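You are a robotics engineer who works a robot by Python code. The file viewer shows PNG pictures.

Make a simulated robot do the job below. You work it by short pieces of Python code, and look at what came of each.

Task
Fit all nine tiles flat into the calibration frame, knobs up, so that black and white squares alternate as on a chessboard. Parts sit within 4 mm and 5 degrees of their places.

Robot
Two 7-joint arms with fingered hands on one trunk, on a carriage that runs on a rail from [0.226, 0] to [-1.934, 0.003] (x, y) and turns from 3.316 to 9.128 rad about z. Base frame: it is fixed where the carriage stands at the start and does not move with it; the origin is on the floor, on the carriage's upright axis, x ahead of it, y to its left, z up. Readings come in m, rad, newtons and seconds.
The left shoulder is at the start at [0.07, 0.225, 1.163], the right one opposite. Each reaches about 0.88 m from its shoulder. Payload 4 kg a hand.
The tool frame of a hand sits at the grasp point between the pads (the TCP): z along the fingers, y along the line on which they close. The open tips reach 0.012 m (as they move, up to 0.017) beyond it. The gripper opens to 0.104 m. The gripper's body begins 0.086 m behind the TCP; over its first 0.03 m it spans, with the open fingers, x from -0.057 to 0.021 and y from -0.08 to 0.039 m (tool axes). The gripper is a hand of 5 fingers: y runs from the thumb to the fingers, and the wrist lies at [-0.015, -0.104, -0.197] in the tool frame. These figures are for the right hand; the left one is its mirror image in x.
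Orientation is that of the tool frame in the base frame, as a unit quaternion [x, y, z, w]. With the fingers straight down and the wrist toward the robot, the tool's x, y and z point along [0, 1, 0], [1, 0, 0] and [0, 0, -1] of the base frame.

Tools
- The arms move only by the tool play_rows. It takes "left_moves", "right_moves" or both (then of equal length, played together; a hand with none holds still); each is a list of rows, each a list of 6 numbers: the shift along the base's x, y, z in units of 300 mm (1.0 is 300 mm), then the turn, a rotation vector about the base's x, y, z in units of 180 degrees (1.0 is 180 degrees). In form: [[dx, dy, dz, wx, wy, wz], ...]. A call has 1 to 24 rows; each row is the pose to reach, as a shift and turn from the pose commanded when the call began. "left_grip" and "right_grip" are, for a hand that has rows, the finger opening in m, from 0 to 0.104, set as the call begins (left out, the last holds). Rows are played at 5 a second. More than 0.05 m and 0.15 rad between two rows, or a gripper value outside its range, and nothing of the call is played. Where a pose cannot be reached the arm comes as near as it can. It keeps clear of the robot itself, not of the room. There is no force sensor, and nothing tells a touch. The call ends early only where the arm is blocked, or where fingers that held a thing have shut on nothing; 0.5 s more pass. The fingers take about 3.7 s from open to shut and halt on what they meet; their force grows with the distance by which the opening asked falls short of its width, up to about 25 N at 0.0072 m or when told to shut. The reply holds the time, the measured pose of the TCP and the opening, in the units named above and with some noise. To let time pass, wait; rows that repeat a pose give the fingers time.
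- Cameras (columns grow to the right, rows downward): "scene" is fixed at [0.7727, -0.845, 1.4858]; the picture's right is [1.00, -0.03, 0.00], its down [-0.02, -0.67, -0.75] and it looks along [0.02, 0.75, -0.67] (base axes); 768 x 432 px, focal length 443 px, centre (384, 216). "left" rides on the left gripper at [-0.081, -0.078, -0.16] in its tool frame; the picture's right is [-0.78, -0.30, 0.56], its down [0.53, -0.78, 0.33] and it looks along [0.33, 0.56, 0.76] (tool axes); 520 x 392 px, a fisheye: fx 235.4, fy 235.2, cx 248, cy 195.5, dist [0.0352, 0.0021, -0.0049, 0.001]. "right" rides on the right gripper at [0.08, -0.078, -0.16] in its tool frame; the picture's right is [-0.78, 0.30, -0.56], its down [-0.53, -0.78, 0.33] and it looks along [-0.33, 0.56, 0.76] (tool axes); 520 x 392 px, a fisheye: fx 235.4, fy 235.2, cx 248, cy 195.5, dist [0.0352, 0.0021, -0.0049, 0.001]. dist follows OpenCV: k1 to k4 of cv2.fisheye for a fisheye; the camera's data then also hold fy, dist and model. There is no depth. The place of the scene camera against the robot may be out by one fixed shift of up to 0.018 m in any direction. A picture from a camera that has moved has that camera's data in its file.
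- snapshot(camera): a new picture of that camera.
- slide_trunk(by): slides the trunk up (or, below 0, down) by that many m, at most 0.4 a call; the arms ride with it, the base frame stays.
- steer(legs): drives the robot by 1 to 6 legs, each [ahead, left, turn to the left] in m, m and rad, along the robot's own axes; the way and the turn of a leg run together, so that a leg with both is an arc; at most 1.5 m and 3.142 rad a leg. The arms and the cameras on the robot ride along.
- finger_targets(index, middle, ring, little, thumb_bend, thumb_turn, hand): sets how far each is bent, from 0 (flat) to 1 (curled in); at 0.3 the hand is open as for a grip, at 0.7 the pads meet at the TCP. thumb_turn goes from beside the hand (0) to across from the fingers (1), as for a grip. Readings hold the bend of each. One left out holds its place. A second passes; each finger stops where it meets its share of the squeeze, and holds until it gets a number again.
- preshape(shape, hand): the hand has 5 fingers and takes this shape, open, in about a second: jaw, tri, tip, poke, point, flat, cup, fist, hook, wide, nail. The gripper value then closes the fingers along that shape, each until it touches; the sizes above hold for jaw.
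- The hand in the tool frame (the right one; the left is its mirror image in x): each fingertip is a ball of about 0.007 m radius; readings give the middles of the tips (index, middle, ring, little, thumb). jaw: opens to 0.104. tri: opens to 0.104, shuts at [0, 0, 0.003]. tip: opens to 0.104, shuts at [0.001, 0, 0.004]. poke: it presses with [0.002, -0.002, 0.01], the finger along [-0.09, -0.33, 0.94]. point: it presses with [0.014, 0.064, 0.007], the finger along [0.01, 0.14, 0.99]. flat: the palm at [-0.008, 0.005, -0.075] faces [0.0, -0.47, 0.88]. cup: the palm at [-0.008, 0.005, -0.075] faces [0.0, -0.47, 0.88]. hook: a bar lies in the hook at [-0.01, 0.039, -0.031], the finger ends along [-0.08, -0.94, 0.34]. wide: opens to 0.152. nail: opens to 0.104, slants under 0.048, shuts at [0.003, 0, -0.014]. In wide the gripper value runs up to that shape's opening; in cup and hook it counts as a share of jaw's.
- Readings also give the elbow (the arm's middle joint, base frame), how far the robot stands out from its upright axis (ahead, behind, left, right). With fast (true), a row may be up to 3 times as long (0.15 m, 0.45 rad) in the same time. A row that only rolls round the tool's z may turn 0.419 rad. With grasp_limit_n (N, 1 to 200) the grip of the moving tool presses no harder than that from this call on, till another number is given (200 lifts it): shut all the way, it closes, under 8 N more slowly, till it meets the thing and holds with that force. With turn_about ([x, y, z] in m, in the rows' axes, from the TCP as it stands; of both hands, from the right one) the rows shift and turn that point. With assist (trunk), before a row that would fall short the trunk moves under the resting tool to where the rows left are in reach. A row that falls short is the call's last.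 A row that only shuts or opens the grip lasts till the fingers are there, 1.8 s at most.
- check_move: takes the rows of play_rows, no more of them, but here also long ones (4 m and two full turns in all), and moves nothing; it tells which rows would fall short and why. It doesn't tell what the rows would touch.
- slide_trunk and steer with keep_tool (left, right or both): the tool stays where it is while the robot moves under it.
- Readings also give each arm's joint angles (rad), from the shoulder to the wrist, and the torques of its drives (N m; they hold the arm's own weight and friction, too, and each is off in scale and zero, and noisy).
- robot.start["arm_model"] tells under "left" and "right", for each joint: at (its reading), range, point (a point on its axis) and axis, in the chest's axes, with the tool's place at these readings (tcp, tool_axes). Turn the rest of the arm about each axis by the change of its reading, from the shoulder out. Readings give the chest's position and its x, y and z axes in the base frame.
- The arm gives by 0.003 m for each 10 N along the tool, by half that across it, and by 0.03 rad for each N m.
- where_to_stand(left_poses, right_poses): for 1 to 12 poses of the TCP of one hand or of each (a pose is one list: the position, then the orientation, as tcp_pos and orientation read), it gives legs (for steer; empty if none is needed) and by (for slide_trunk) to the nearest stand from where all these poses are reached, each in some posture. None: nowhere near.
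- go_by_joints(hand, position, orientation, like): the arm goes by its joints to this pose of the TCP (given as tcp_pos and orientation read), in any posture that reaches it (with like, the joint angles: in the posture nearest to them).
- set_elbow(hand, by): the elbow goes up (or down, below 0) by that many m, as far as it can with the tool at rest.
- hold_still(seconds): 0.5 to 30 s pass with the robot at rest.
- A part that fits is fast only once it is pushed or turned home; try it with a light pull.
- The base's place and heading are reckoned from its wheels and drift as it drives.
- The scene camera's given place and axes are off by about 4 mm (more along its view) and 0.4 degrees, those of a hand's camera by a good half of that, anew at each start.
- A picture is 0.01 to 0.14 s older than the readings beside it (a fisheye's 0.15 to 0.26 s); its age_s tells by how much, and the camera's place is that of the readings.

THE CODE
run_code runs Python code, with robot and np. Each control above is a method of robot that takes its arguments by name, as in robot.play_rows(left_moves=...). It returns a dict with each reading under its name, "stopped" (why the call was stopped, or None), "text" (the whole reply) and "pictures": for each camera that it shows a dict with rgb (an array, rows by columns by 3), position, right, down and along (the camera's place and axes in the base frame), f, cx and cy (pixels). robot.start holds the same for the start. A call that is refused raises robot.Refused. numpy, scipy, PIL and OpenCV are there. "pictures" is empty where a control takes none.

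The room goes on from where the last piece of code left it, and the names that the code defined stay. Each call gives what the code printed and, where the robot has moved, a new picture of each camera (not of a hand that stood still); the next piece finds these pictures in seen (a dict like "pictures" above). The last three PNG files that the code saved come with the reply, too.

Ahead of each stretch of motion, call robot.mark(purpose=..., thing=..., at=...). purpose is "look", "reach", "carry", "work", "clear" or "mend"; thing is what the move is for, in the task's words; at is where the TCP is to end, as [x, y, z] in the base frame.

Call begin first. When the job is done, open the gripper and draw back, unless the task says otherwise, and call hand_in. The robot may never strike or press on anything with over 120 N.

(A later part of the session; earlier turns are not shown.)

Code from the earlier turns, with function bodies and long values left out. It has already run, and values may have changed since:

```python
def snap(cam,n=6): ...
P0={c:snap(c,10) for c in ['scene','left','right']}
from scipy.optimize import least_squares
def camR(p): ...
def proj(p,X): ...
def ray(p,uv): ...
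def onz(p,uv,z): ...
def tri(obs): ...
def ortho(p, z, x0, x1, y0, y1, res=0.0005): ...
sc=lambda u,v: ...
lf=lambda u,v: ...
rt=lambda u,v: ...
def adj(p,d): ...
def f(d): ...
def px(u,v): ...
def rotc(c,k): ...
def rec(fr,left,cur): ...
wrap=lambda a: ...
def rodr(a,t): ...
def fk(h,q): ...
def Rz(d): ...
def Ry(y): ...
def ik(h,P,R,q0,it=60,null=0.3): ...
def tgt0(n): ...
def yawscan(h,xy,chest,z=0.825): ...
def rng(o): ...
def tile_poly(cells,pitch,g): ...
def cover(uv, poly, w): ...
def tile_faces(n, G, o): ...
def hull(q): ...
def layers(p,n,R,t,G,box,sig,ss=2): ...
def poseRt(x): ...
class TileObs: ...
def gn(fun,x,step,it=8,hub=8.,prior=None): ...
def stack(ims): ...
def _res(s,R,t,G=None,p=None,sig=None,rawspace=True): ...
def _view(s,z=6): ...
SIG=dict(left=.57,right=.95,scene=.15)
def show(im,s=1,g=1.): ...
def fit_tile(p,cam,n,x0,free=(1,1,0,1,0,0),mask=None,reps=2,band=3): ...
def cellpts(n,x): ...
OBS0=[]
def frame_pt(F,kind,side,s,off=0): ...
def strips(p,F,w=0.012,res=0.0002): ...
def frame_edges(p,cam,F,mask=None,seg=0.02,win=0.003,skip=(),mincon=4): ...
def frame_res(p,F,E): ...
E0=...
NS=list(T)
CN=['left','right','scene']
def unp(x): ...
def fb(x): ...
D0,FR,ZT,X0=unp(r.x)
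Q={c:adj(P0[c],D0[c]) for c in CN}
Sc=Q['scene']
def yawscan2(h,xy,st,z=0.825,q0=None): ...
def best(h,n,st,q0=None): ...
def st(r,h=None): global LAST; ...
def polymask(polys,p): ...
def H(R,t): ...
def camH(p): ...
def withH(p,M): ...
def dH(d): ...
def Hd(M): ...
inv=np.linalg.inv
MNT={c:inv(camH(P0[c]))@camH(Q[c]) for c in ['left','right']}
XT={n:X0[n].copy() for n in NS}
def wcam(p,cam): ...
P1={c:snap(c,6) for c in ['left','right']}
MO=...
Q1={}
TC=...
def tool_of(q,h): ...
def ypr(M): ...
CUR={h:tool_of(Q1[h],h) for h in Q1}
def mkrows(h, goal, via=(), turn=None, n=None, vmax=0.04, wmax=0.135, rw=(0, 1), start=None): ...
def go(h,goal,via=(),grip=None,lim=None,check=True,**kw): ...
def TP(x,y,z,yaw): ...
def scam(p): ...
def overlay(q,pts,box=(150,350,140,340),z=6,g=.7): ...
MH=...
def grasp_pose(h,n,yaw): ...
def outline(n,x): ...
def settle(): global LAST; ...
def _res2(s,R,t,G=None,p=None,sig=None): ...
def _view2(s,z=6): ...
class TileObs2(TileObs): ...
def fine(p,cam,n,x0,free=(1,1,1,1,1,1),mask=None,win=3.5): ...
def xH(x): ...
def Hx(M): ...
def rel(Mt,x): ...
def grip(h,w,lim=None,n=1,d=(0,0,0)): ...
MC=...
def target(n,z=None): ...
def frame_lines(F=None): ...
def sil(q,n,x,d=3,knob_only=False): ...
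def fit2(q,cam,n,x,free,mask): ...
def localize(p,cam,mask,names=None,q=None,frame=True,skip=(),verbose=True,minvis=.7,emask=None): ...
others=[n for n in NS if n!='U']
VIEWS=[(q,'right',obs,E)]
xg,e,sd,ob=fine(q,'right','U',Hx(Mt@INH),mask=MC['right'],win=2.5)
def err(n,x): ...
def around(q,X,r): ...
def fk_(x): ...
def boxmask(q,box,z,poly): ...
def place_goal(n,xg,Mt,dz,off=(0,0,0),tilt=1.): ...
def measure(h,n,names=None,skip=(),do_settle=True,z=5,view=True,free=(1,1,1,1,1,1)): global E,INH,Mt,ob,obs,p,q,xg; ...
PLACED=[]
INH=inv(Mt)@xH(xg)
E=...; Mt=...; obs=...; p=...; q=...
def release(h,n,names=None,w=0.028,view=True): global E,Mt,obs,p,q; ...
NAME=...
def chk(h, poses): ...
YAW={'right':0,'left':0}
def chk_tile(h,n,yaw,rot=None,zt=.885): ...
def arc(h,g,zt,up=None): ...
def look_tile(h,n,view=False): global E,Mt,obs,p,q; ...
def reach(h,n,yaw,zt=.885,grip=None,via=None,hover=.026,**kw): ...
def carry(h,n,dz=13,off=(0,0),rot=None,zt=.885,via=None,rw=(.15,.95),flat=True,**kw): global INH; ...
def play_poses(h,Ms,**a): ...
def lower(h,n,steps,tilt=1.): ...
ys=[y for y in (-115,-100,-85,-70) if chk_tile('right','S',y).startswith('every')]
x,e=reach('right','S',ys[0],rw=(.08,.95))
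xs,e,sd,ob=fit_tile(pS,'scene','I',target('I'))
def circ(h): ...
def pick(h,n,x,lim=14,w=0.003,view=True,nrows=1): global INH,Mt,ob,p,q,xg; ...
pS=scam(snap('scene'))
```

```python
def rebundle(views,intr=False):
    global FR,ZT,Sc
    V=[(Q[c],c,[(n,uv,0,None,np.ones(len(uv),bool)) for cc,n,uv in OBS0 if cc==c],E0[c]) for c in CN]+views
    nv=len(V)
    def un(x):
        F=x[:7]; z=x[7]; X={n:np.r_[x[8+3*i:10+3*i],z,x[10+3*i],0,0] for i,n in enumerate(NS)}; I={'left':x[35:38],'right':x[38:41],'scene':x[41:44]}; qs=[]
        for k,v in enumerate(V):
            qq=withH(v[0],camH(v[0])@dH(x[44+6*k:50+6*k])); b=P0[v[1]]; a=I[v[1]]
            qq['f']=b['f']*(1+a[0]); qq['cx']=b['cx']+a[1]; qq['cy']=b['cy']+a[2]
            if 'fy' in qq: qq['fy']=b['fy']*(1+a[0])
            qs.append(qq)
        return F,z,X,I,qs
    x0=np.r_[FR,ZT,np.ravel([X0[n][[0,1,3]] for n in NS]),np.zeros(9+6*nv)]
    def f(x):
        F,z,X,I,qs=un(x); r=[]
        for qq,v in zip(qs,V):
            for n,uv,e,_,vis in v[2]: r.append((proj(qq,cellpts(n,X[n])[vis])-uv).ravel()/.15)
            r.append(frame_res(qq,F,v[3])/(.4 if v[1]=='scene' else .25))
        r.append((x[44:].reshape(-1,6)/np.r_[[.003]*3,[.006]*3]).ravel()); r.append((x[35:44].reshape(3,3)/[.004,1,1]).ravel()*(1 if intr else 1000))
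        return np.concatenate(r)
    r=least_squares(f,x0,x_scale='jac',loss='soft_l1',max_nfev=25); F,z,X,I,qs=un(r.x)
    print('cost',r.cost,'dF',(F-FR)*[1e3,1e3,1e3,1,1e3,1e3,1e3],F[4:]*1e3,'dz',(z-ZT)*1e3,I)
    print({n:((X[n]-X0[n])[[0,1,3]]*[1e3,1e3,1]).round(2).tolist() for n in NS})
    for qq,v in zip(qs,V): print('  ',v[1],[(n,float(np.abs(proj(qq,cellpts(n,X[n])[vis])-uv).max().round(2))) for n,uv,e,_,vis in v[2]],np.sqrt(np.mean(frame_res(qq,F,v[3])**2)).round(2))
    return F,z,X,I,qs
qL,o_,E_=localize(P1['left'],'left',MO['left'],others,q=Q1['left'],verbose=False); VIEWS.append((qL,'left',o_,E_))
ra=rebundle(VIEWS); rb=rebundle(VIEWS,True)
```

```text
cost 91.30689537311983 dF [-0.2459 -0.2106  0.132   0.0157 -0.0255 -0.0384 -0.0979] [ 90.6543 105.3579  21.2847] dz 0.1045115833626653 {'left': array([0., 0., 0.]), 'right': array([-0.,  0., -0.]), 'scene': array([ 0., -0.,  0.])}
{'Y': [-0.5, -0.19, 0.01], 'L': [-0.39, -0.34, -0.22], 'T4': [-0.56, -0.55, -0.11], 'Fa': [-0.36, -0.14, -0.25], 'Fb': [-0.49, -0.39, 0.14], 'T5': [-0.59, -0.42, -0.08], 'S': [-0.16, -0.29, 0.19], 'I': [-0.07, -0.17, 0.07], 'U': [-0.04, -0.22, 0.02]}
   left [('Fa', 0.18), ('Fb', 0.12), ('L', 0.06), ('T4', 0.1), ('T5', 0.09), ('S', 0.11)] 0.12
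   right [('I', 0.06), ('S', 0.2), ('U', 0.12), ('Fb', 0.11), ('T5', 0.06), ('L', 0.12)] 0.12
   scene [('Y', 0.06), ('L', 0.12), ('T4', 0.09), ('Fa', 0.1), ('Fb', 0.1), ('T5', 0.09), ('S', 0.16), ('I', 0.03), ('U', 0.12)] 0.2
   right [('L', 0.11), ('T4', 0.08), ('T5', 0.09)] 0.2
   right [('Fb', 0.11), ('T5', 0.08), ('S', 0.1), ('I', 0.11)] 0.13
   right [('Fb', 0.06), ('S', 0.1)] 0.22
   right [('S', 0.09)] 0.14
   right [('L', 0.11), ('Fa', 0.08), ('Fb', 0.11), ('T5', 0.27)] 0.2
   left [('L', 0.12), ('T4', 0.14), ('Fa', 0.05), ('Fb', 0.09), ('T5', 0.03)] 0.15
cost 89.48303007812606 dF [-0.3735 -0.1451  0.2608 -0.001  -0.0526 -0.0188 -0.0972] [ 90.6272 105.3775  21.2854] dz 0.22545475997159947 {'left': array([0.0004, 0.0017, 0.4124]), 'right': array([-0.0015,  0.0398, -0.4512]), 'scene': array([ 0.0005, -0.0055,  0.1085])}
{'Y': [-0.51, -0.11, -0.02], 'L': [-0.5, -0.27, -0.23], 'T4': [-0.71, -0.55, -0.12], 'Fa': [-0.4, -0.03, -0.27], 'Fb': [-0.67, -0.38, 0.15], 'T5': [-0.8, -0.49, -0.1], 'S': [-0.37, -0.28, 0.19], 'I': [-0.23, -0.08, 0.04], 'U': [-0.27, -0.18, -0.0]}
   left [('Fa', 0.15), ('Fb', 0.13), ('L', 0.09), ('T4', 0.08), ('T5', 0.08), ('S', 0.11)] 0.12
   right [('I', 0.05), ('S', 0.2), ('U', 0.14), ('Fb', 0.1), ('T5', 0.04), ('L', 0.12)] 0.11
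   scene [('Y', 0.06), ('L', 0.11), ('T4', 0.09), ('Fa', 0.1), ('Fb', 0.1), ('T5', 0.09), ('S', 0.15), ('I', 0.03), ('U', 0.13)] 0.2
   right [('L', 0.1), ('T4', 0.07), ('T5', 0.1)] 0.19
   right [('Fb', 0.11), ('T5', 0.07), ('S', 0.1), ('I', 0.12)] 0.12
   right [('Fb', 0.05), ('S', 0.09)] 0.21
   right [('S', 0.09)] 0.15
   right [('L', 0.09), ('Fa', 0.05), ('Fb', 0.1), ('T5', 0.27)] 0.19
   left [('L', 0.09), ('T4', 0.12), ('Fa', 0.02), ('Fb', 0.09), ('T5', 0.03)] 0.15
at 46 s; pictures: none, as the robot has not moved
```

```python
def adopt(r_):
    global FR,ZT,Sc,X0
    F,z,X,I,qs=r_; dF=F-FR; FR=F.copy(); ZT=z; X0=X
    for n in NS:
        if n not in PLACED: XT[n]=X[n].copy()
        else: XT[n][:3]+=dF[:3]
    for c,qq in zip(CN,qs): Q[c]=qq
    Sc=Q['scene']
    for k,qq in enumerate(qs[3:]): VIEWS[k]=(qq,)+tuple(VIEWS[k][1:])
adopt(ra); q=VIEWS[-2][0]; Mt=tool_of(q,'right'); CUR['right']=Mt.copy(); pS=scam(pS); xg=Hx(Mt@INH)
bx=around(pS,xg[:3],45)
mS=boxmask(pS,bx,10,[(560,425),(600,400),(700,400),(700,660),(400,660),(400,505),(530,505),(530,440)])
def joint(n,x,views,free=(1,1,1,1,1,1)):
    x=np.array(x,float)
    for rep in range(2):
        os_=[]
        for qq,cam,m,w in views:
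            o=TileObs2(qq,n,*poseRt(x),SIG[cam],mask=m,gam=1.3 if cam=='scene' else None,band=4); o.win=2.5; os_.append((o,w))
        x,e,sd=gn(lambda x:np.concatenate([o.res(*poseRt(x))*w for o,w in os_]),x,np.array([5e-5,5e-5,1e-4,.06,.1,.1])*free,it=10,hub=4)
    return x,e,sd
print(err('S',xg)); xj,e,sd=joint('S',xg,[(q,'right',MC['right'],1),(pS,'scene',mS,.6)]); print(err('S',xj),rel(Mt,xj),e)
xg=xj; INH=inv(Mt)@xH(xg)
lower('right','S',[(11,1.2,-1.4,0),(7,.9,-.9,0),(3.5,.8,-.8,0),(1.2,0.2,-.2,0)])
measure('right','S')
pS=scam(snap('scene')); show(overlay(pS,frame_lines()+[(outline('S',xg),None)],box=around(pS,xg[:3],45),z=10))
```

```text
[ 2.35 -2.66 13.94 -1.33  4.3   2.15]
[ 2.63 -3.6  12.37 -1.09  3.81  1.75] [  1.91  -0.47 -13.98 127.34   1.52   3.68] 2.3096301499177034
t 47.7 stopped None base [0.2215, 0.0014, 0.007] chest [0.2219, -0.0001, 1.1617]
  right [0.6614, -0.0175, 0.8319] [0.897, 0.441, 0.003, 0.036] w 0.0075 q [1.628, 0.061, -2.072, 1.937, -2.058, 1.714, -0.531] elbow [0.6335, -0.2269, 1.1734]
  tips [[0.0073, 0.0076, 0.003], [-0.0084, 0.0109, 0.0038], [-0.0246, -0.004, -0.0665], [-0.0369, -0.0058, -0.0703], [0.0006, -0.0081, 0.0024]] bend [0.7, 0.67, 1.0, 1.0, 0.68, 1.0] tq [14.37, -0.68, 4.86, -0.09, -0.52, 0.66, -0.06]
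right tiles [('L', 2.6, 0.09), ('Fa', 1.7, 0.06), ('Fb', 2.8, 0.22), ('T5', 2.4, 0.24)] shift mm [-0.1 -0.   0.5] rot mrad [-0.  -0.7  2.2]
   edges ['i0 n8 -0.24', 'i1 n9 0.15', 'i3 n1 -0.02', 'o0 n16 0.10', 'o1 n10 -0.23', 'o2 n4 -0.05', 'o3 n4 -0.08']
tool [  0.6629  -0.0195   0.8316 -37.5395  -3.5624  -2.1507]
in hand [  2.51  -0.95 -15.3  127.14   1.72   3.72] 1.97 ERR [ 1.64  0.08  0.92 -0.13  0.07 -0.25]
at 48 s; pictures: scene, right, v31.png, v32.png
```

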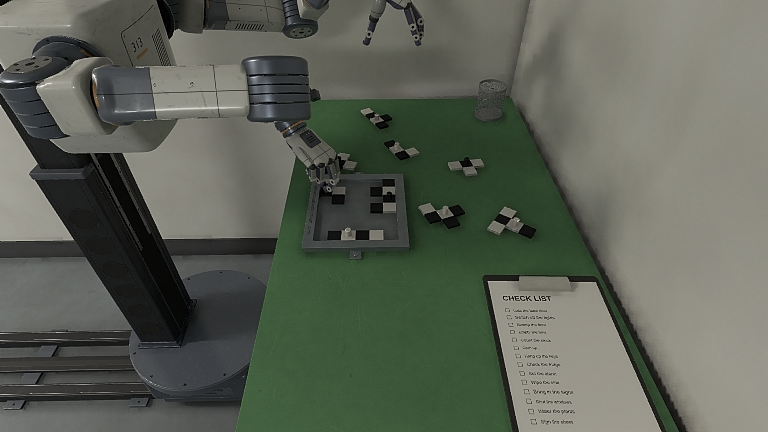

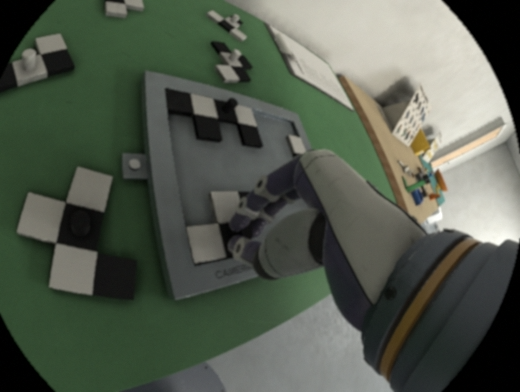

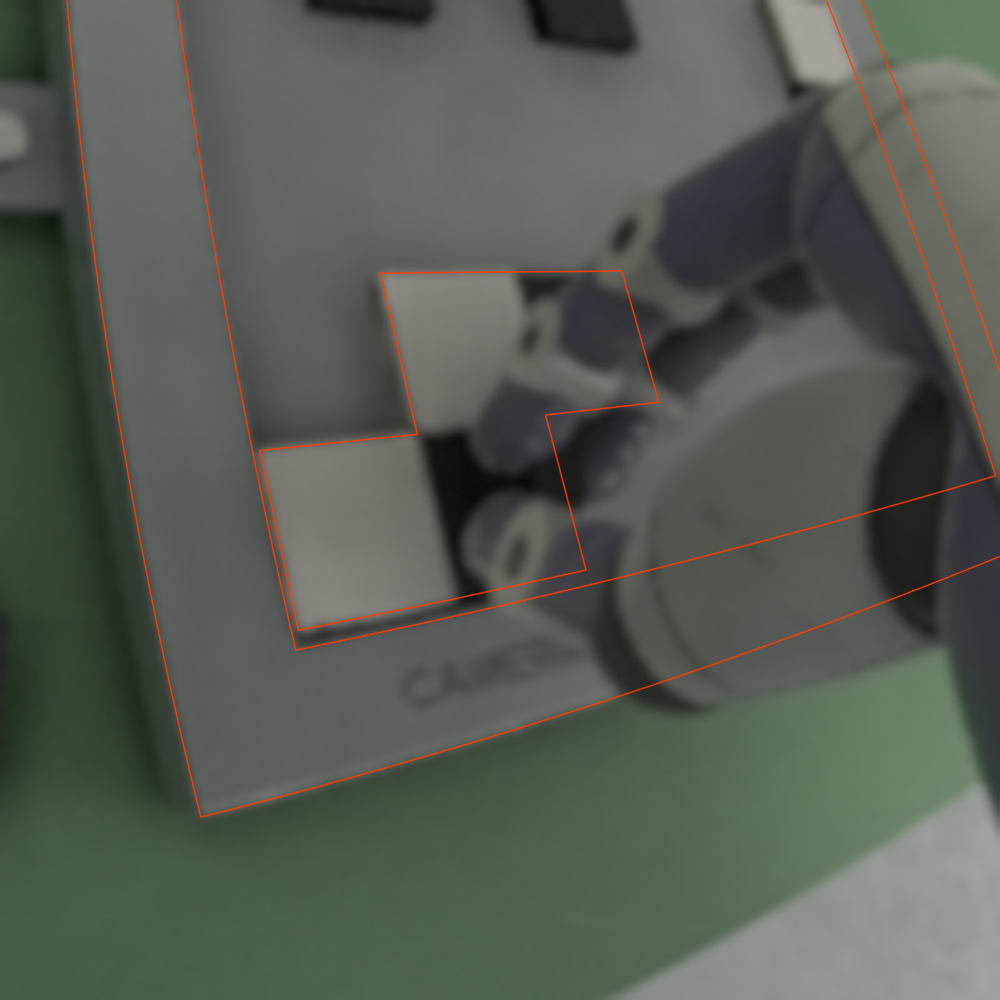

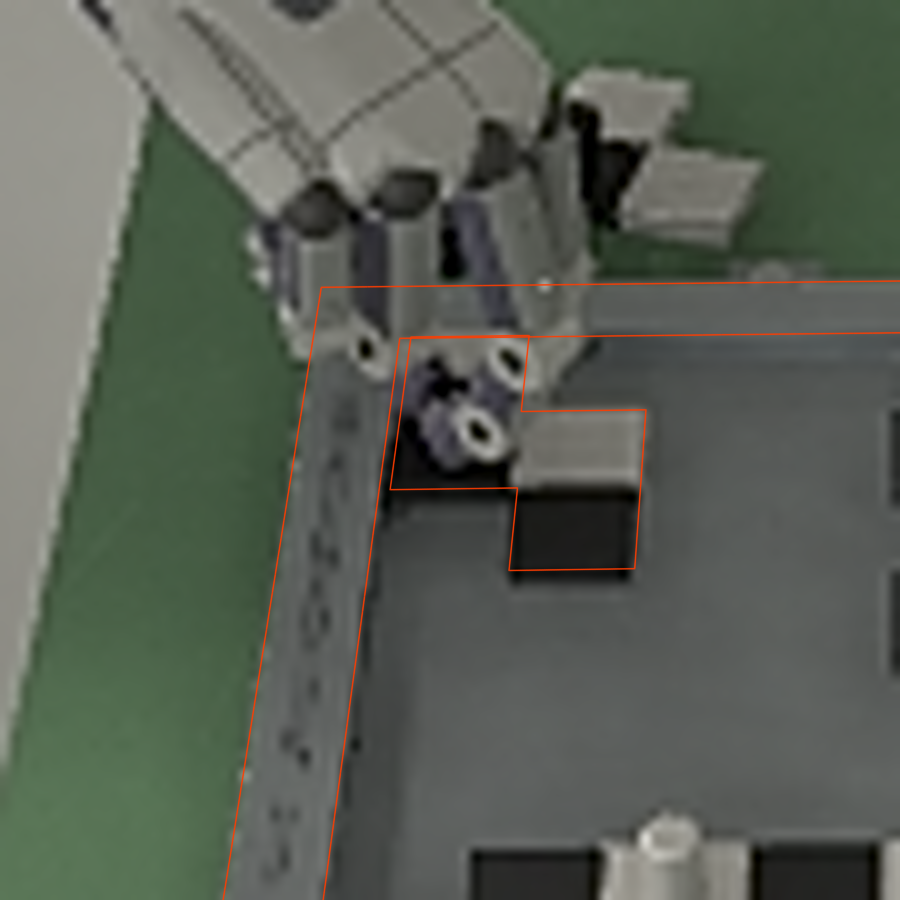

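```python
lower('right','S',[(0.4,0.2,.4,0),(0.0,-.8,.7,0)],tilt=0)
measure('right','S',view=False)
d=err('S',xg)
if d[0]<.3 and d[1]>-.3: release('right','S')
```

```text
t 49.0 stopped None base [0.2216, 0.0014, 0.007] chest [0.2222, -0.0002, 1.1617]
  right [0.6579, -0.0171, 0.8309] [0.897, 0.441, 0.003, 0.036] w 0.0069 q [1.628, 0.058, -2.072, 1.943, -2.058, 1.717, -0.524] elbow [0.632, -0.2268, 1.1718]
  tips [[0.0093, 0.0079, 0.0033], [-0.0084, 0.0109, 0.0038], [-0.0246, -0.004, -0.0665], [-0.0369, -0.0058, -0.0703], [0.0004, -0.0082, 0.0019]] bend [0.7, 0.68, 1.0, 1.0, 0.68, 1.0] tq [13.87, -0.12, 4.78, 0.77, -0.2, 0.55, -0.01]
right tiles [('L', 3.0, 0.11), ('Fa', 2.0, 0.17), ('Fb', 3.3, 0.17), ('T5', 2.4, 0.12)] shift mm [0.9 0.3 0.4] rot mrad [ 2.4 -2.1  1.5]
   edges ['i0 n7 -0.20', 'i1 n9 0.15', 'i3 n1 -0.05', 'o0 n16 0.12', 'o1 n10 -0.23', 'o2 n4 -0.03', 'o3 n4 -0.09']
tool [  0.6607  -0.0189   0.8315 -37.523   -3.5592  -2.2085]
in hand [  3.34  -1.17 -15.87 127.59   2.02   2.02] 1.71 ERR [-0.02 -0.01  0.3   0.38 -0.73 -1.84]
t 50.9 stopped None base [0.2215, 0.0014, 0.007] chest [0.2219, -0.0001, 1.1617]
  right [0.6574, -0.0171, 0.8314] [0.896, 0.442, 0.003, 0.036] w 0.027 q [1.627, 0.058, -2.072, 1.943, -2.058, 1.717, -0.524] elbow [0.632, -0.2268, 1.1718]
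  tips [[0.0089, 0.0215, 0.0038], [-0.01, 0.0207, 0.0039], [-0.0253, -0.0084, -0.0571], [-0.0378, -0.0074, -0.0616], [-0.0005, -0.0215, 0.003]] bend [0.59, 0.59, 0.96, 0.96, 0.6, 1.0] tq [14.69, -0.14, 5.1, 0.12, -0.39, 0.72, -0.01]
right tiles [('L', 2.7, 0.15), ('Fa', 1.9, 0.12), ('Fb', 3.3, 0.25), ('T5', 1.8, 0.1)] shift mm [0.8 0.3 0.4] rot mrad [ 2.7 -2.2  1.5]
   edges ['i0 n7 -0.28', 'i1 n9 0.18', 'i3 n1 -0.06', 'o0 n16 0.09', 'o1 n10 -0.18', 'o2 n2 -0.06', 'o3 n3 -0.09']
released [-0.08 -0.2  -1.36  0.4   1.47 -0.8 ] 1.3761511126042796
at 51 s; pictures: scene, right, v33.png
```

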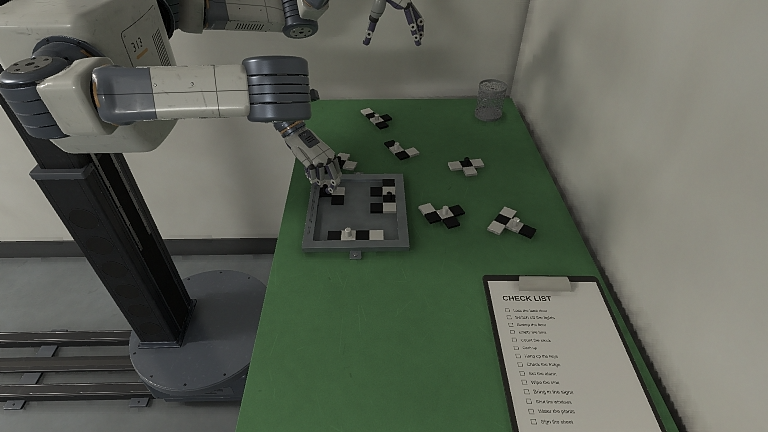

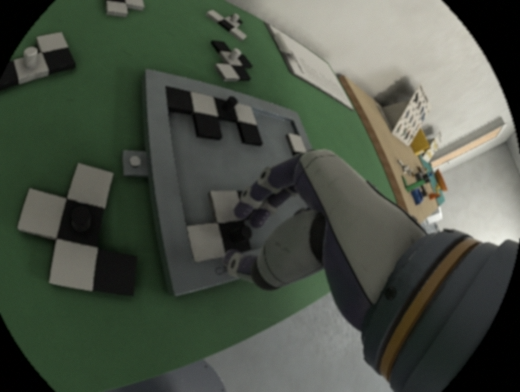

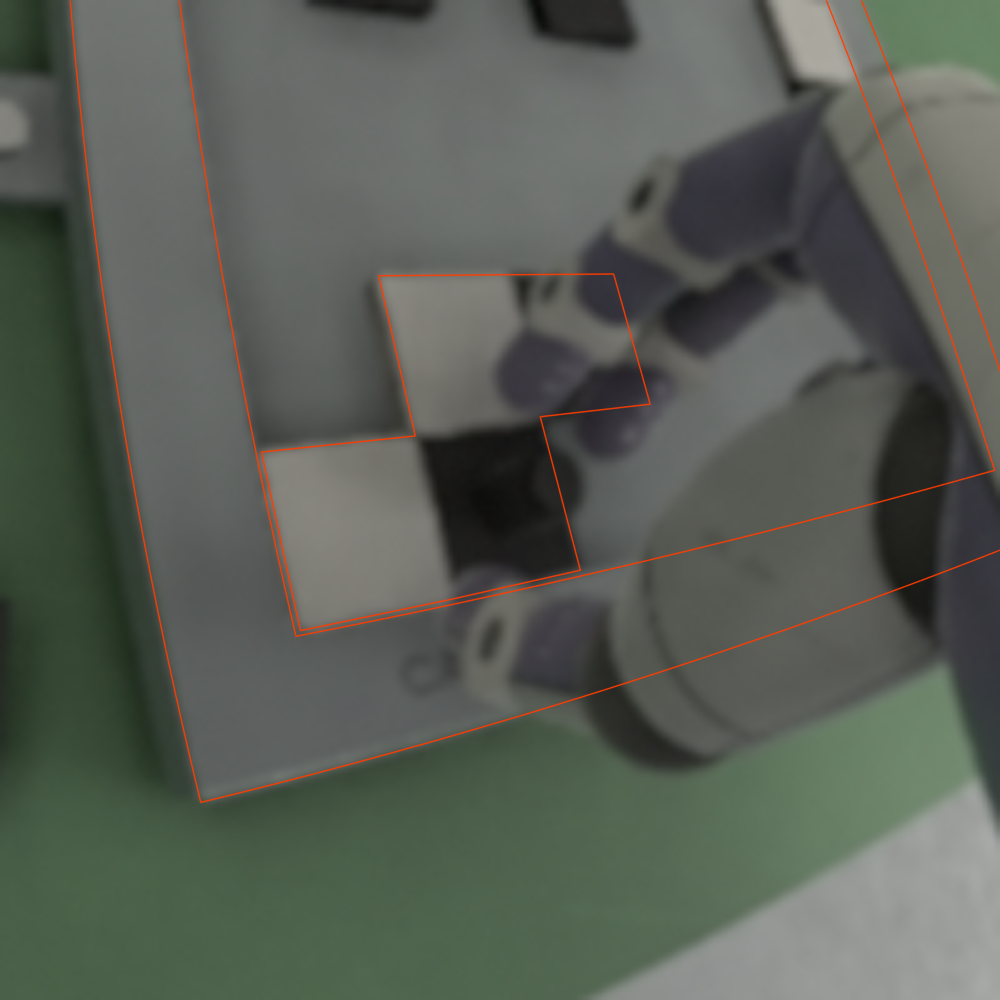

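```python
for y in (-60,-45,-30,-15): print('Fb',y,chk_tile('right','Fb',y)[:200])
ys=[y for y in (-30,-15) if chk_tile('right','Fb',y).startswith('every')]
x,e=reach('right','Fb',ys[0],rw=(.08,.95))
pS=scam(snap('scene'))
for n in PLACED:
    xs,e,sd,ob=fit_tile(pS,'scene',n,target(n)); print(n,'by scene',err(n,xs),e)
```

```text
Fb -60 every row is in reach
Fb -45 every row is in reach
Fb -30 every row is in reach
Fb -15 every row is in reach
11 rows t 53.5 stopped None base [0.2215, 0.0014, 0.007] chest [0.222, -0.0001, 1.1617]
  right [0.9344, -0.0984, 0.8495] [0.867, 0.498, -0.003, 0.002] w 0.0276 q [1.606, 0.197, -2.033, 1.119, -2.03, 1.164, -1.464] elbow [0.6285, -0.2731, 1.1658]
  tips [[0.0089, 0.0215, 0.0038], [-0.01, 0.0207, 0.0039], [-0.0247, -0.0069, -0.0555], [-0.0378, -0.0074, -0.0616], [-0.0005, -0.0215, 0.003]] bend [0.59, 0.59, 0.95, 0.96, 0.59, 1.0] tq [19.81, -0.22, 4.47, -1.58, -0.75, -0.08, 0.02]
right tiles [('T4', 2.0, 0.1), ('Fb', 1.7, 0.07), ('T5', 2.6, 0.13)] shift mm [-0.1 -2.4  0.7] rot mrad [ 2.2 -0.4  2.6]
   edges ['i0 n12 0.15', 'i3 n2 0.41', 'o0 n16 -0.06', 'o1 n1 0.05', 'o3 n5 -0.06']
tool [  0.9359  -0.1008   0.8504 -30.1502  -0.2289   0.1768]
Fb moved by [0.06 0.01 0.   0.05] 1.69
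U by scene [ 0.1   0.23  0.   -0.56  0.    0.  ] 9.081817043768503
I by scene [-0.91 -0.3   0.   -0.58  0.    0.  ] 7.7960055582996
S by scene [-0.6   0.95  0.   -0.15  0.    0.  ] 7.592489930757365
at 54 s; pictures: scene, right
```

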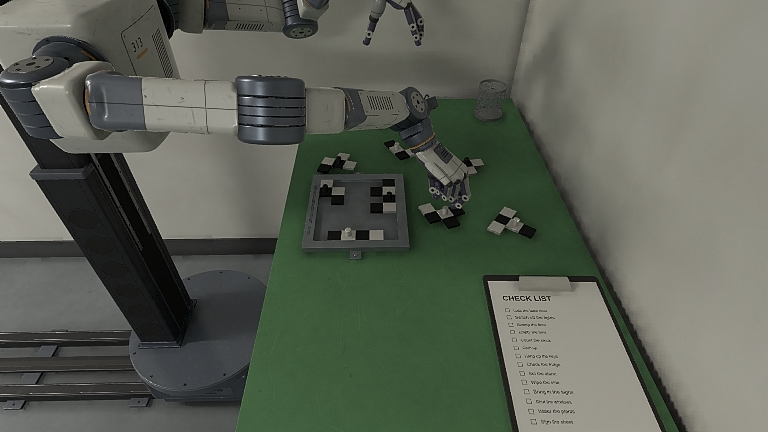

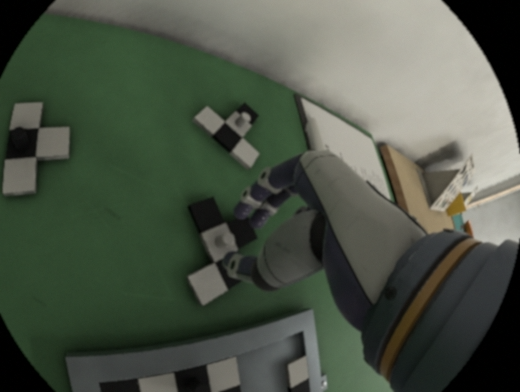

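```python
def pick(h,n,x,lim=9,w=0.003,view=True):
    global p,q,Mt,xg,INH,ob
    XT[n]=x; g=grasp_pose(h,n,YAW[h]); B=g[:3,3]; Cw=camH(q)@inv(MNT[h])@inv(camH(p))
    robot.mark(purpose='reach',thing=NAME[n],at=B.round(3).tolist())
    go(h,g,via=[B+[0,0,.018]],n=4)
    r=grip(h,w,lim); print('tips circle',circ(h)); settle(); print('tips circle',circ(h),LAST[h+'_fingertips'],LAST[h+'_width'])
    p=snap(h); q=withH(p,Cw@camH(p)@MNT[h])
    q,obs,E=localize(p,h,MC[h]&~sil(q,n,x,4),[m for m in NS if m not in PLACED and m!=n],q=q,minvis=.6); Mt=tool_of(q,h); CUR[h]=Mt.copy(); print('tool',ypr(Mt),'planned knob',rel(Mt,x))
    xg,e,sd,ob=fit2(q,h,n,x,(1,1,1,1,1,1),MC[h]); print('gripped',rel(Mt,xg),round(e,2),sd[3:]); INH=inv(Mt)@xH(xg)
    if view: show(overlay(q,[(Mt[:3,:3]@t+Mt[:3,3],0.0065) for t in np.array(LAST[h+'_fingertips'])[[0,1,4]]]+[(outline(n,xg),None)],box=around(q,xg[:3],100),z=4))
pick('right','Fb',x)
```

```text
4 rows t 55.3 stopped None base [0.2215, 0.0014, 0.007] chest [0.2219, -0.0002, 1.1617]
  right [0.9346, -0.0972, 0.8231] [0.867, 0.499, 0.0, -0.001] w 0.0276 q [1.557, 0.183, -2.046, 1.082, -2.056, 1.124, -1.445] elbow [0.6328, -0.2696, 1.1487]
  tips [[0.0089, 0.0215, 0.0038], [-0.01, 0.0207, 0.0039], [-0.0247, -0.0069, -0.0555], [-0.0378, -0.0074, -0.0616], [-0.0005, -0.0215, 0.003]] bend [0.59, 0.59, 0.95, 0.96, 0.59, 1.0] tq [19.48, -0.92, 4.4, -1.81, -0.79, -0.01, 0.05]
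t 56.9 stopped None base [0.2215, 0.0014, 0.007] chest [0.222, -0.0001, 1.1617]
  right [0.9346, -0.097, 0.8229] [0.867, 0.499, 0.0, -0.001] w 0.007 q [1.557, 0.183, -2.046, 1.082, -2.056, 1.124, -1.443] elbow [0.6302, -0.268, 1.1484]
  tips [[0.0087, 0.0072, 0.0037], [-0.0093, 0.0108, 0.0023], [-0.0245, -0.0072, -0.0608], [-0.0358, -0.0081, -0.0654], [0.0004, -0.0109, 0.0021]] bend [0.7, 0.68, 0.98, 0.99, 0.67, 1.0] tq [20.02, -0.18, 4.68, -1.98, -0.73, 0.01, 0.01]
tips circle (array([-1.88,  1.1 ]), np.float64(12.21))
tips circle (array([-1.83,  1.37]), np.float64(12.03)) [[0.0087, 0.0072, 0.0037], [-0.0093, 0.0108, 0.0023], [-0.0244, -0.007, -0.0632], [-0.0364, -0.0079, -0.0696], [0.0007, -0.0104, 0.0034]] 0.0066
right tiles [('T4', 2.1, 0.14), ('T5', 2.6, 0.07)] shift mm [ 1.1  1.1 -0.8] rot mrad [-0.4  2.8 -2.2]
   edges ['i0 n8 0.36', 'i3 n2 0.45', 'o0 n16 -0.08', 'o3 n4 -0.06']
tool [  0.9367  -0.0999   0.8234 -30.1648   0.3068   0.1681] planned knob [  1.82   0.04 -13.57  51.21  -0.18  -0.3 ]
gripped [  1.43  -0.77 -12.7   50.72   0.48   0.51] 1.09 [0.0746 0.1504 0.13  ]
at 57 s; pictures: scene, right, v34.png
```

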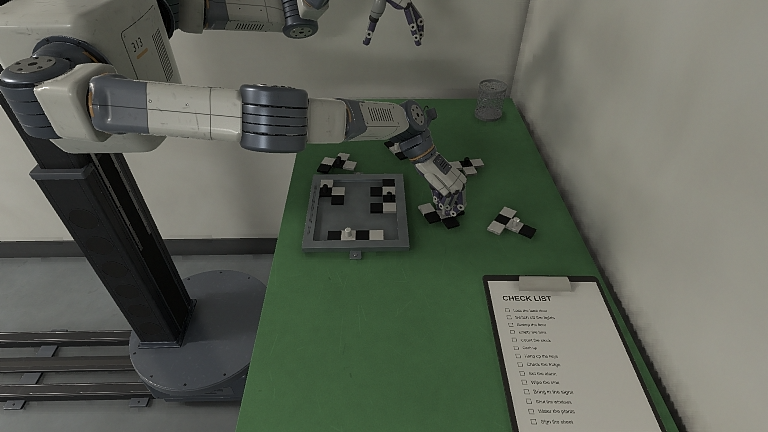

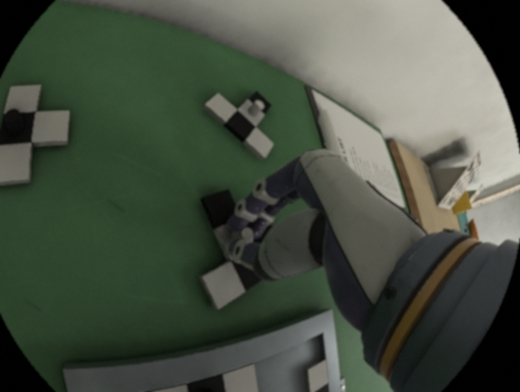

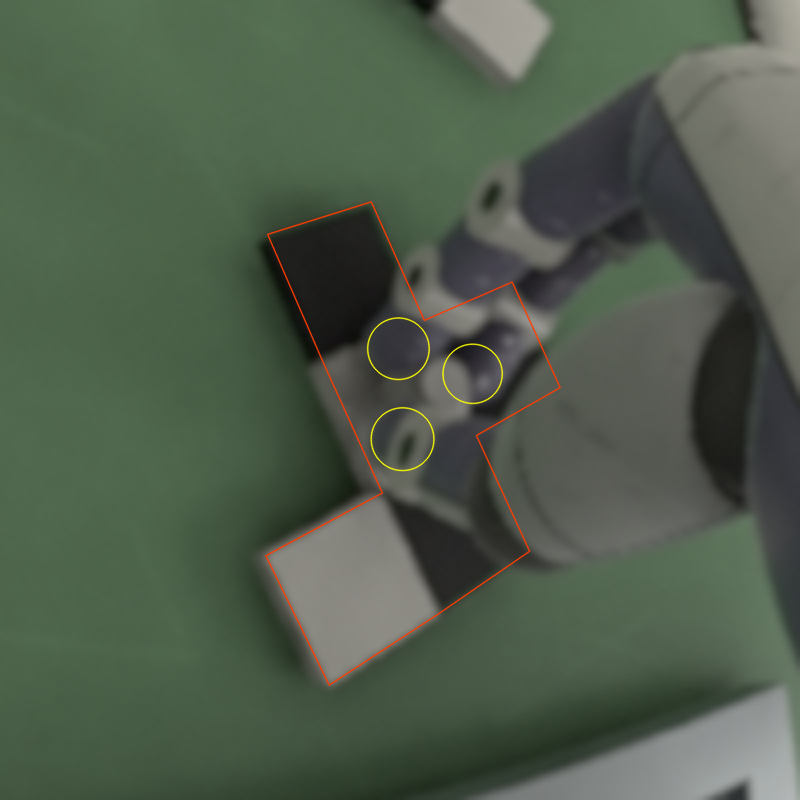

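```python
carry('right','Fb',12,(-0.4,-1),zt=.885)
print(circ('right'))
measure('right','Fb'); VIEWS.append((q,'right',obs,E))
pS=scam(snap('scene')); show(overlay(pS,frame_lines()+[(outline('Fb',xg),None)],box=around(pS,xg[:3],45),z=10))
```

```text
10 rows t 59.9 stopped None base [0.2216, 0.0014, 0.007] chest [0.2221, -0.0009, 1.1626]
  right [0.6902, -0.0794, 0.8395] [0.942, 0.336, 0.001, -0.001] w 0.0053 q [1.649, 0.264, -2.053, 1.939, -2.004, 1.67, -0.508] elbow [0.625, -0.2951, 1.181]
  tips [[0.0087, 0.0072, 0.0037], [-0.0094, 0.0114, 0.0046], [-0.0249, -0.0054, -0.0624], [-0.0369, -0.0068, -0.0685], [0.0003, -0.0115, 0.0033]] bend [0.69, 0.67, 1.0, 1.0, 0.67, 1.0] tq [15.15, 0.34, 5.6, -0.28, -0.32, 0.57, -0.05]
(array([-2.3,  0.9]), np.float64(12.67))
right tiles [] shift mm [-1.1 -0.9  0.9] rot mrad [0.5 0.2 2. ]
   edges ['i0 n8 -0.30', 'i1 n9 -0.05', 'i2 n1 -0.08', 'i3 n1 0.10', 'o0 n16 0.05', 'o1 n10 0.04', 'o2 n10 0.01', 'o3 n5 -0.04']
tool [  0.6925  -0.0809   0.8399 -50.6699   0.2636   0.0933]
in hand [  0.81  -0.94 -12.9   45.46   2.09   1.72] 1.57 ERR [-0.71  0.85 11.37 -4.94  2.92 -0.43]
at 60 s; pictures: scene, right, v35.png, v36.png
```

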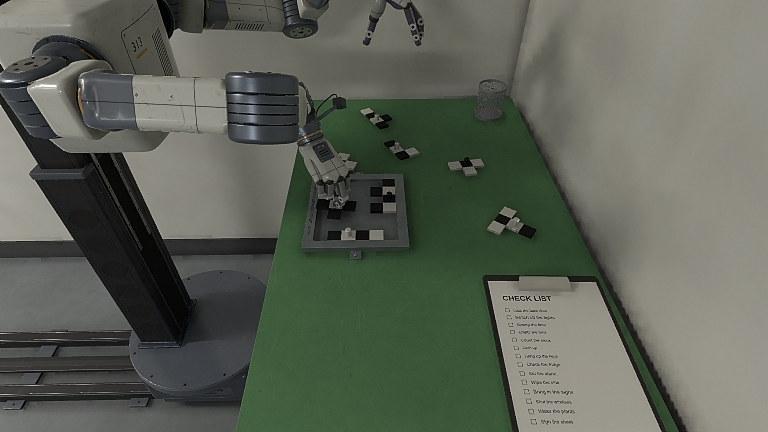

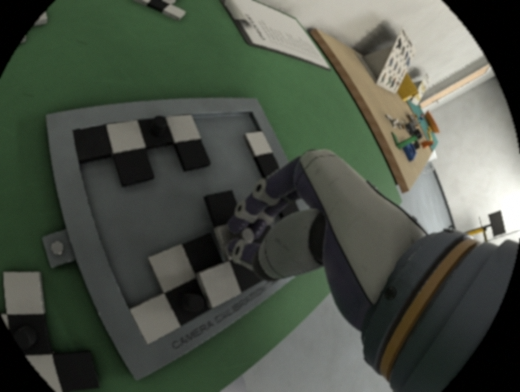

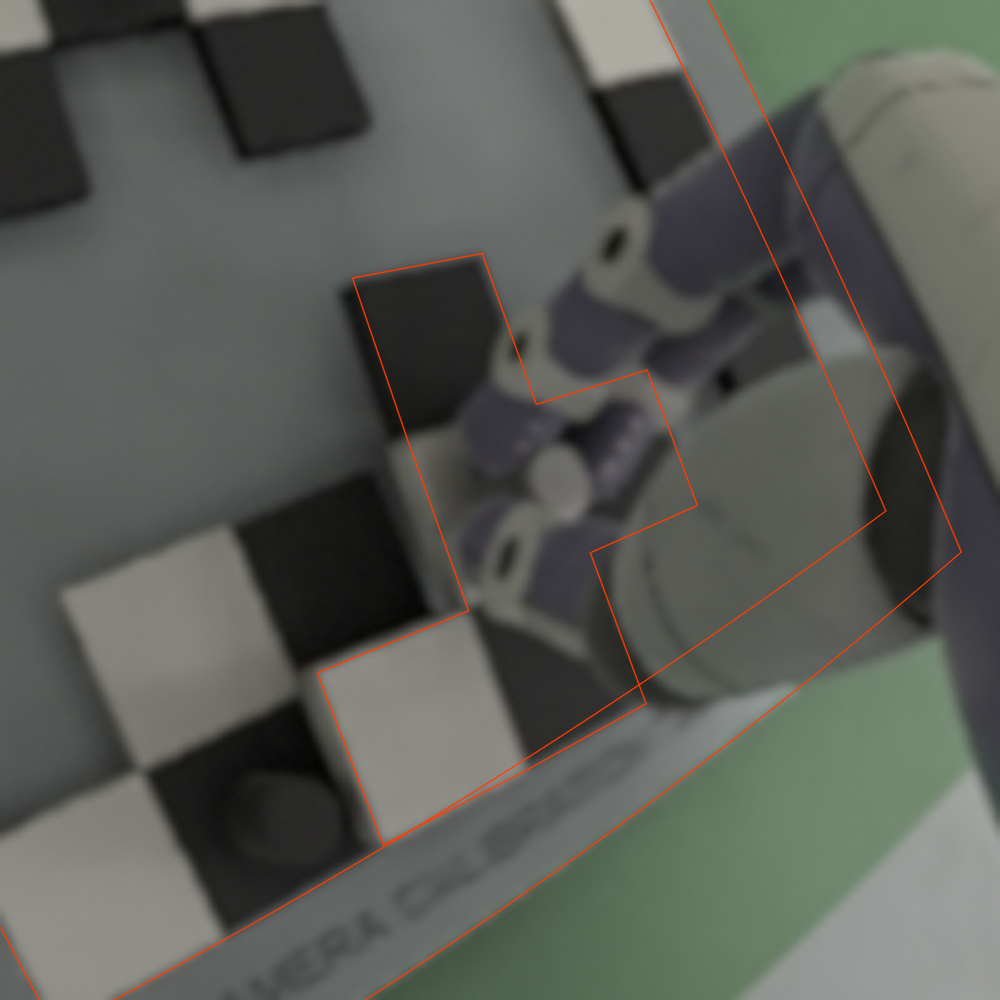

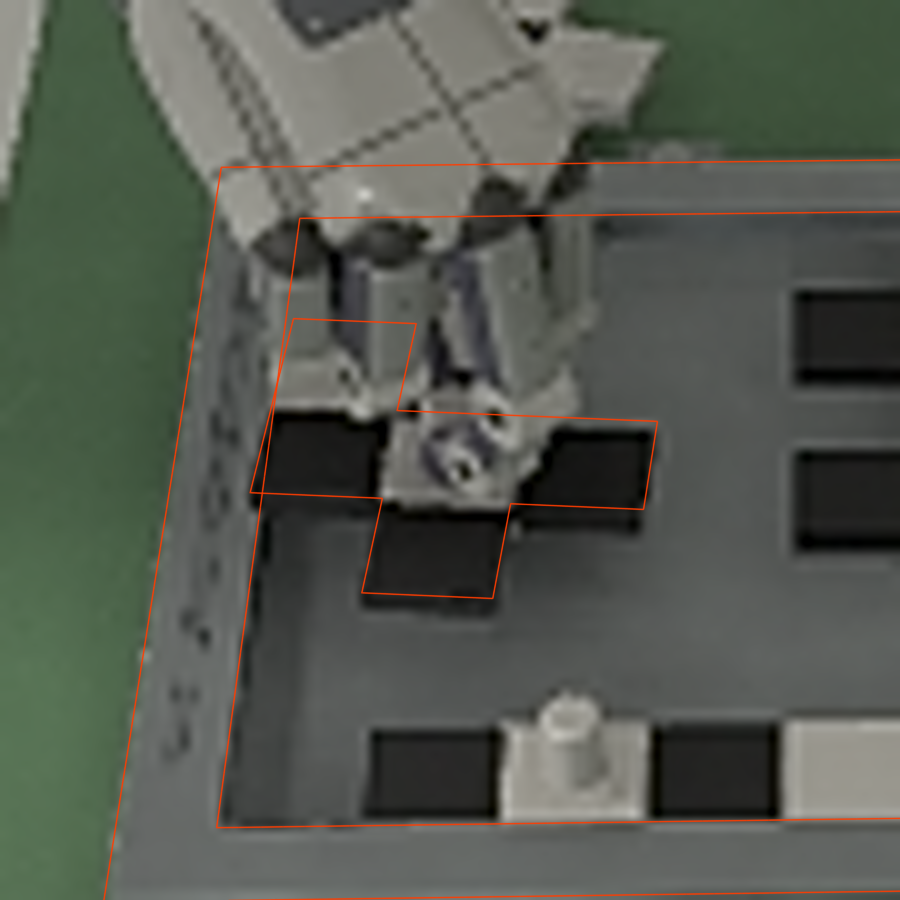

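```python
def fit_placed(h,held=None,names=None,free=(1,1,0,1,0,0),mask=None,upd=False,minvis=.7):
    mk=(MC[h] if held else MH[h]) if mask is None else mask
    if held: mk=mk&~sil(q,held,xg,3)
    out={}
    for n in (PLACED if names is None else names):
        if n==held: continue
        x0=target(n); uv=proj(q,cellpts(n,x0)); ok=(uv[:,0]>6)&(uv[:,0]<513)&(uv[:,1]>6)&(uv[:,1]<385)
        vis=np.mean([o and mk[int(v),int(u)] for o,(u,v) in zip(ok,uv)])
        if vis<minvis: continue
        m=mk.copy()
        for o in PLACED:
            if o!=n: m&=~sil(q,o,target(o),2,knob_only=True)
        x,e,sd,ob=fine(q,h,n,x0,free,mask=m,win=2.5); print('  placed',n,err(n,x),round(e,2),'vis',vis); out[n]=x
        if upd: XT[n]=x
    return out
fit_placed('right','Fb'); fit_placed('right','Fb',free=(1,1,1,1,0,0))
play_poses('right',[place_goal('Fb',xg,Mt,dz,(-.3,-.5,o),t) for dz,o,t in [(11,-2.5,.5),(10,0,1),(9.5,0,1)]],grasp_limit_n=200)
measure('right','Fb'); print(circ('right'),LAST['right_fingertips'])
fit_placed('right','Fb')
```

```text
placed U [ 0.36 -0.35  0.   -0.14  0.    0.  ] 1.85 vis 1.0
  placed S [-0.5   0.41  0.    0.22  0.    0.  ] 1.72 vis 1.0
  placed U [ 0.19 -0.22  0.34 -0.14  0.    0.  ] 1.87 vis 1.0
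  placed S [-0.46  0.51  0.42  0.19  0.    0.  ] 1.69 vis 1.0
t 61.6 stopped None base [0.2215, 0.0014, 0.007] chest [0.2221, -0.0009, 1.1626]
  right [0.6904, -0.0812, 0.8376] [0.927, 0.375, -0.01, 0.023] w 0.0045 q [1.66, 0.243, -2.082, 1.944, -2.032, 1.672, -0.569] elbow [0.6253, -0.2898, 1.1841]
  tips [[0.0098, 0.0062, 0.0034], [-0.0085, 0.0115, 0.0045], [-0.0246, -0.0065, -0.0619], [-0.0362, -0.007, -0.0664], [0.0003, -0.0115, 0.0033]] bend [0.7, 0.67, 0.99, 1.0, 0.68, 1.0] tq [15.02, -0.3, 5.24, 0.04, -0.43, 0.67, 0.05]
right tiles [] shift mm [ 1.  -0.3  1.4] rot mrad [ 2.8 -0.5 -0.7]
   edges ['i0 n9 -0.20', 'i1 n9 0.03', 'i2 n1 -0.01', 'i3 n2 0.01', 'o0 n16 0.06', 'o1 n10 -0.01', 'o2 n11 -0.01', 'o3 n4 -0.03']
tool [  0.6929  -0.0825   0.8381 -45.9263  -2.7727   0.0842]
in hand [  0.95  -1.09 -13.01  46.78  -0.66   0.28] 1.3 ERR [-0.21 -1.62  9.55  1.1  -3.03  0.75]
(array([-1.04,  0.62]), np.float64(12.19)) [[0.0098, 0.0062, 0.0034], [-0.0079, 0.0107, 0.0033], [-0.0239, -0.0045, -0.0636], [-0.0362, -0.0057, -0.0688], [0.0003, -0.0115, 0.0033]]
  placed U [ 0.25 -0.26  0.    0.06  0.    0.  ] 1.78 vis 1.0
  placed S [-0.59  0.41  0.    0.18  0.    0.  ] 1.72 vis 1.0
at 62 s; pictures: scene, right, v37.png
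```

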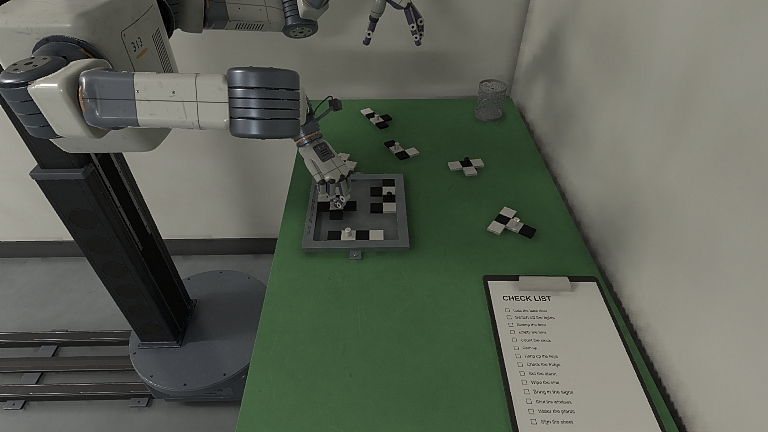

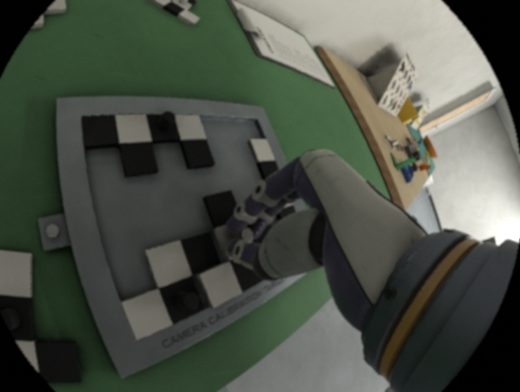

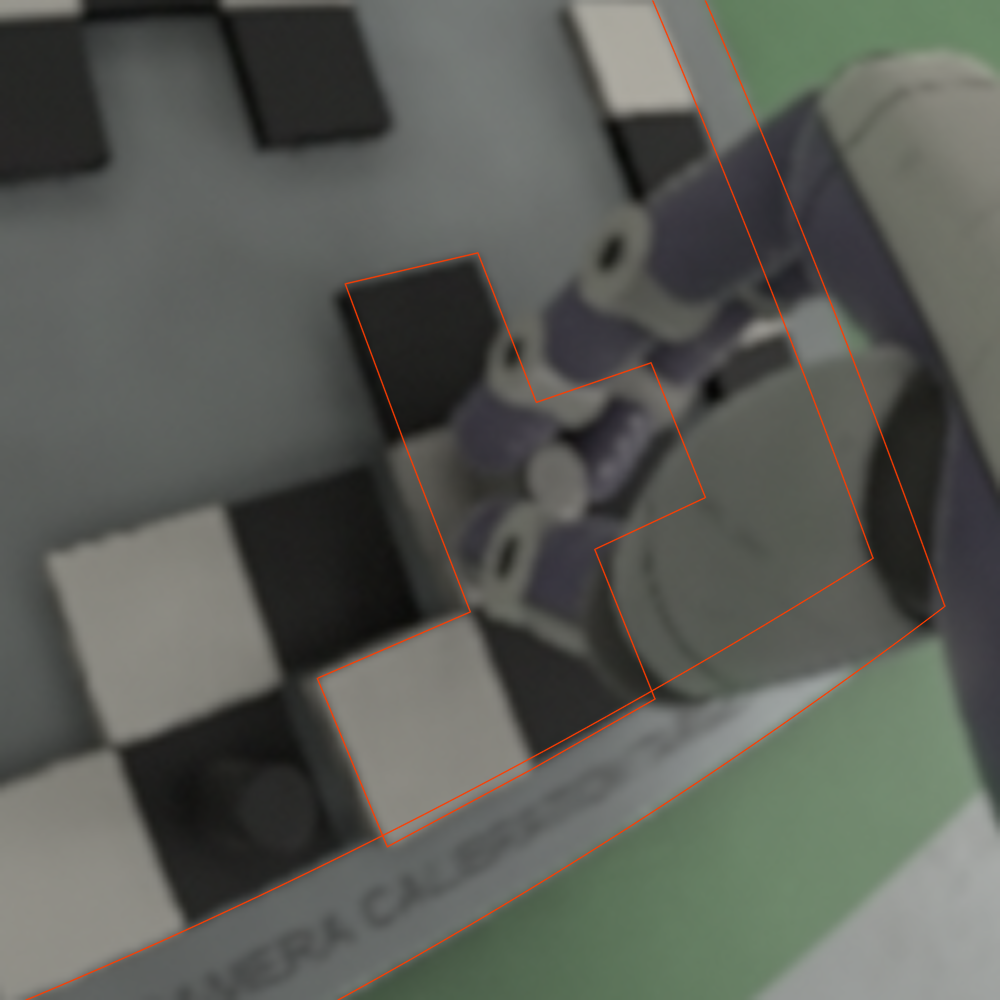

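```python
for i in range(2):
    measure('right','Fb',view=False); print(circ('right'),LAST['right_fingertips'],LAST['right_width'])
```

```text
right tiles [] shift mm [ 0.9 -0.2  1.3] rot mrad [ 2.8 -0.3 -0.5]
   edges ['i0 n9 -0.18', 'i1 n9 0.05', 'i2 n1 -0.01', 'i3 n1 0.05', 'o0 n16 0.07', 'o1 n10 -0.03', 'o2 n11 0.01', 'o3 n4 -0.03']
tool [  0.6928  -0.0825   0.838  -45.9254  -2.7734   0.0989]
in hand [  0.66  -0.95 -12.89  46.6    0.94   1.93] 1.26 ERR [-0.35 -1.34  9.61  0.92 -0.73  0.77]
(array([-1.27,  1.7 ]), np.float64(11.95)) [[0.0098, 0.0062, 0.0034], [-0.0084, 0.0113, 0.0045], [-0.0239, -0.0045, -0.0636], [-0.0376, -0.0063, -0.0687], [-0.0002, -0.0102, 0.0022]] 0.004
right tiles [] shift mm [ 1.2 -0.2  1.5] rot mrad [ 2.6  1.  -0.8]
   edges ['i0 n9 -0.20', 'i1 n9 0.01', 'i2 n1 0.00', 'i3 n1 0.05', 'o0 n16 0.06', 'o1 n10 -0.02', 'o2 n11 -0.00', 'o3 n4 0.01']
tool [  0.6929  -0.0826   0.8382 -45.9415  -2.7803   0.1679]
in hand [  1.02  -1.43 -13.04  44.55  -0.97   0.8 ] 1.43 ERR [-0.37 -1.97  9.64 -1.15 -2.88  1.42]
(array([-1.4 ,  1.24]), np.float64(12.25)) [[0.0098, 0.0062, 0.0034], [-0.0088, 0.011, 0.0021], [-0.0252, -0.0054, -0.0638], [-0.0376, -0.0063, -0.0687], [0.0002, -0.0109, 0.0029]] 0.0038
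at 63 s; pictures: scene
```

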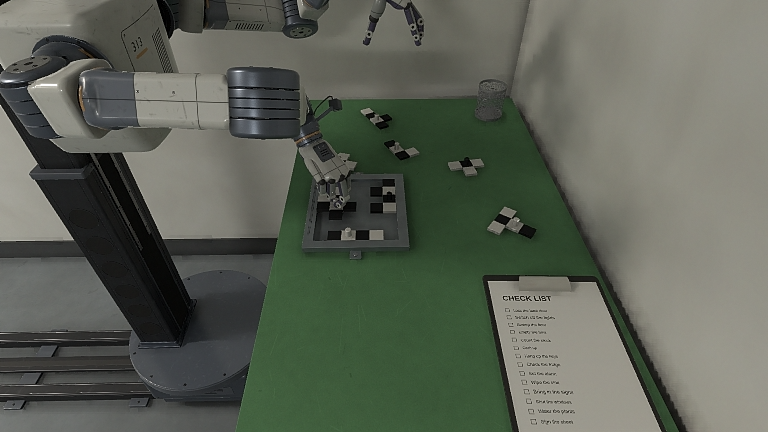

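```python
r=grip('right',0.0,10)
def quick(h,n):
    global INH
    settle(); p_=snap(h,3); q_=withH(p_,camH(q)); x,e,sd,ob=fine(q_,h,n,Hx(Mt@INH),mask=MC[h],win=2.5); INH=inv(Mt)@xH(x)
    print(LAST['time_s'],rel(Mt,x),circ(h),(np.array(LAST[h+'_fingertips'])[[0,1,4]]*1e3).ravel(),LAST[h+'_width'])
for i in range(4): quick('right','Fb')
```

```text
t 63.9 stopped None base [0.2215, 0.0014, 0.007] chest [0.2221, -0.0008, 1.1626]
  right [0.6904, -0.0812, 0.8376] [0.927, 0.374, -0.01, 0.023] w 0.0044 q [1.66, 0.243, -2.082, 1.944, -2.032, 1.672, -0.569] elbow [0.6253, -0.2898, 1.1841]
  tips [[0.0098, 0.0062, 0.0034], [-0.0088, 0.011, 0.0021], [-0.0254, -0.0051, -0.0643], [-0.0377, -0.0061, -0.0699], [-0.0001, -0.0098, 0.0028]] bend [0.7, 0.68, 1.0, 1.0, 0.68, 1.0] tq [15.33, -0.26, 5.08, 0.06, -0.41, 0.71, 0.0]
64.4 [  1.41  -1.12 -12.83  44.43   0.61   0.77] (array([-1.  ,  1.82]), np.float64(11.66)) [ 9.8  6.2  3.4 -9.  10.3  3.9 -0.1 -9.8  2.8] 0.0044
64.9 [  1.41  -1.12 -12.82  44.43   0.58   0.77] (array([-1.  ,  1.82]), np.float64(11.66)) [ 9.8  6.2  3.4 -9.  10.3  3.9 -0.1 -9.8  2.8] 0.0044
65.4 [  1.42  -1.12 -12.83  44.44   0.56   0.77] (array([-1.  ,  1.82]), np.float64(11.66)) [ 9.8  6.2  3.4 -9.  10.3  3.9 -0.1 -9.8  2.8] 0.0044
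65.9 [  1.41  -1.12 -12.82  44.43   0.61   0.76] (array([-1.  ,  1.82]), np.float64(11.66)) [ 9.8  6.2  3.4 -9.  10.3  3.9 -0.1 -9.8  2.8] 0.0044
at 66 s; pictures: scene
```

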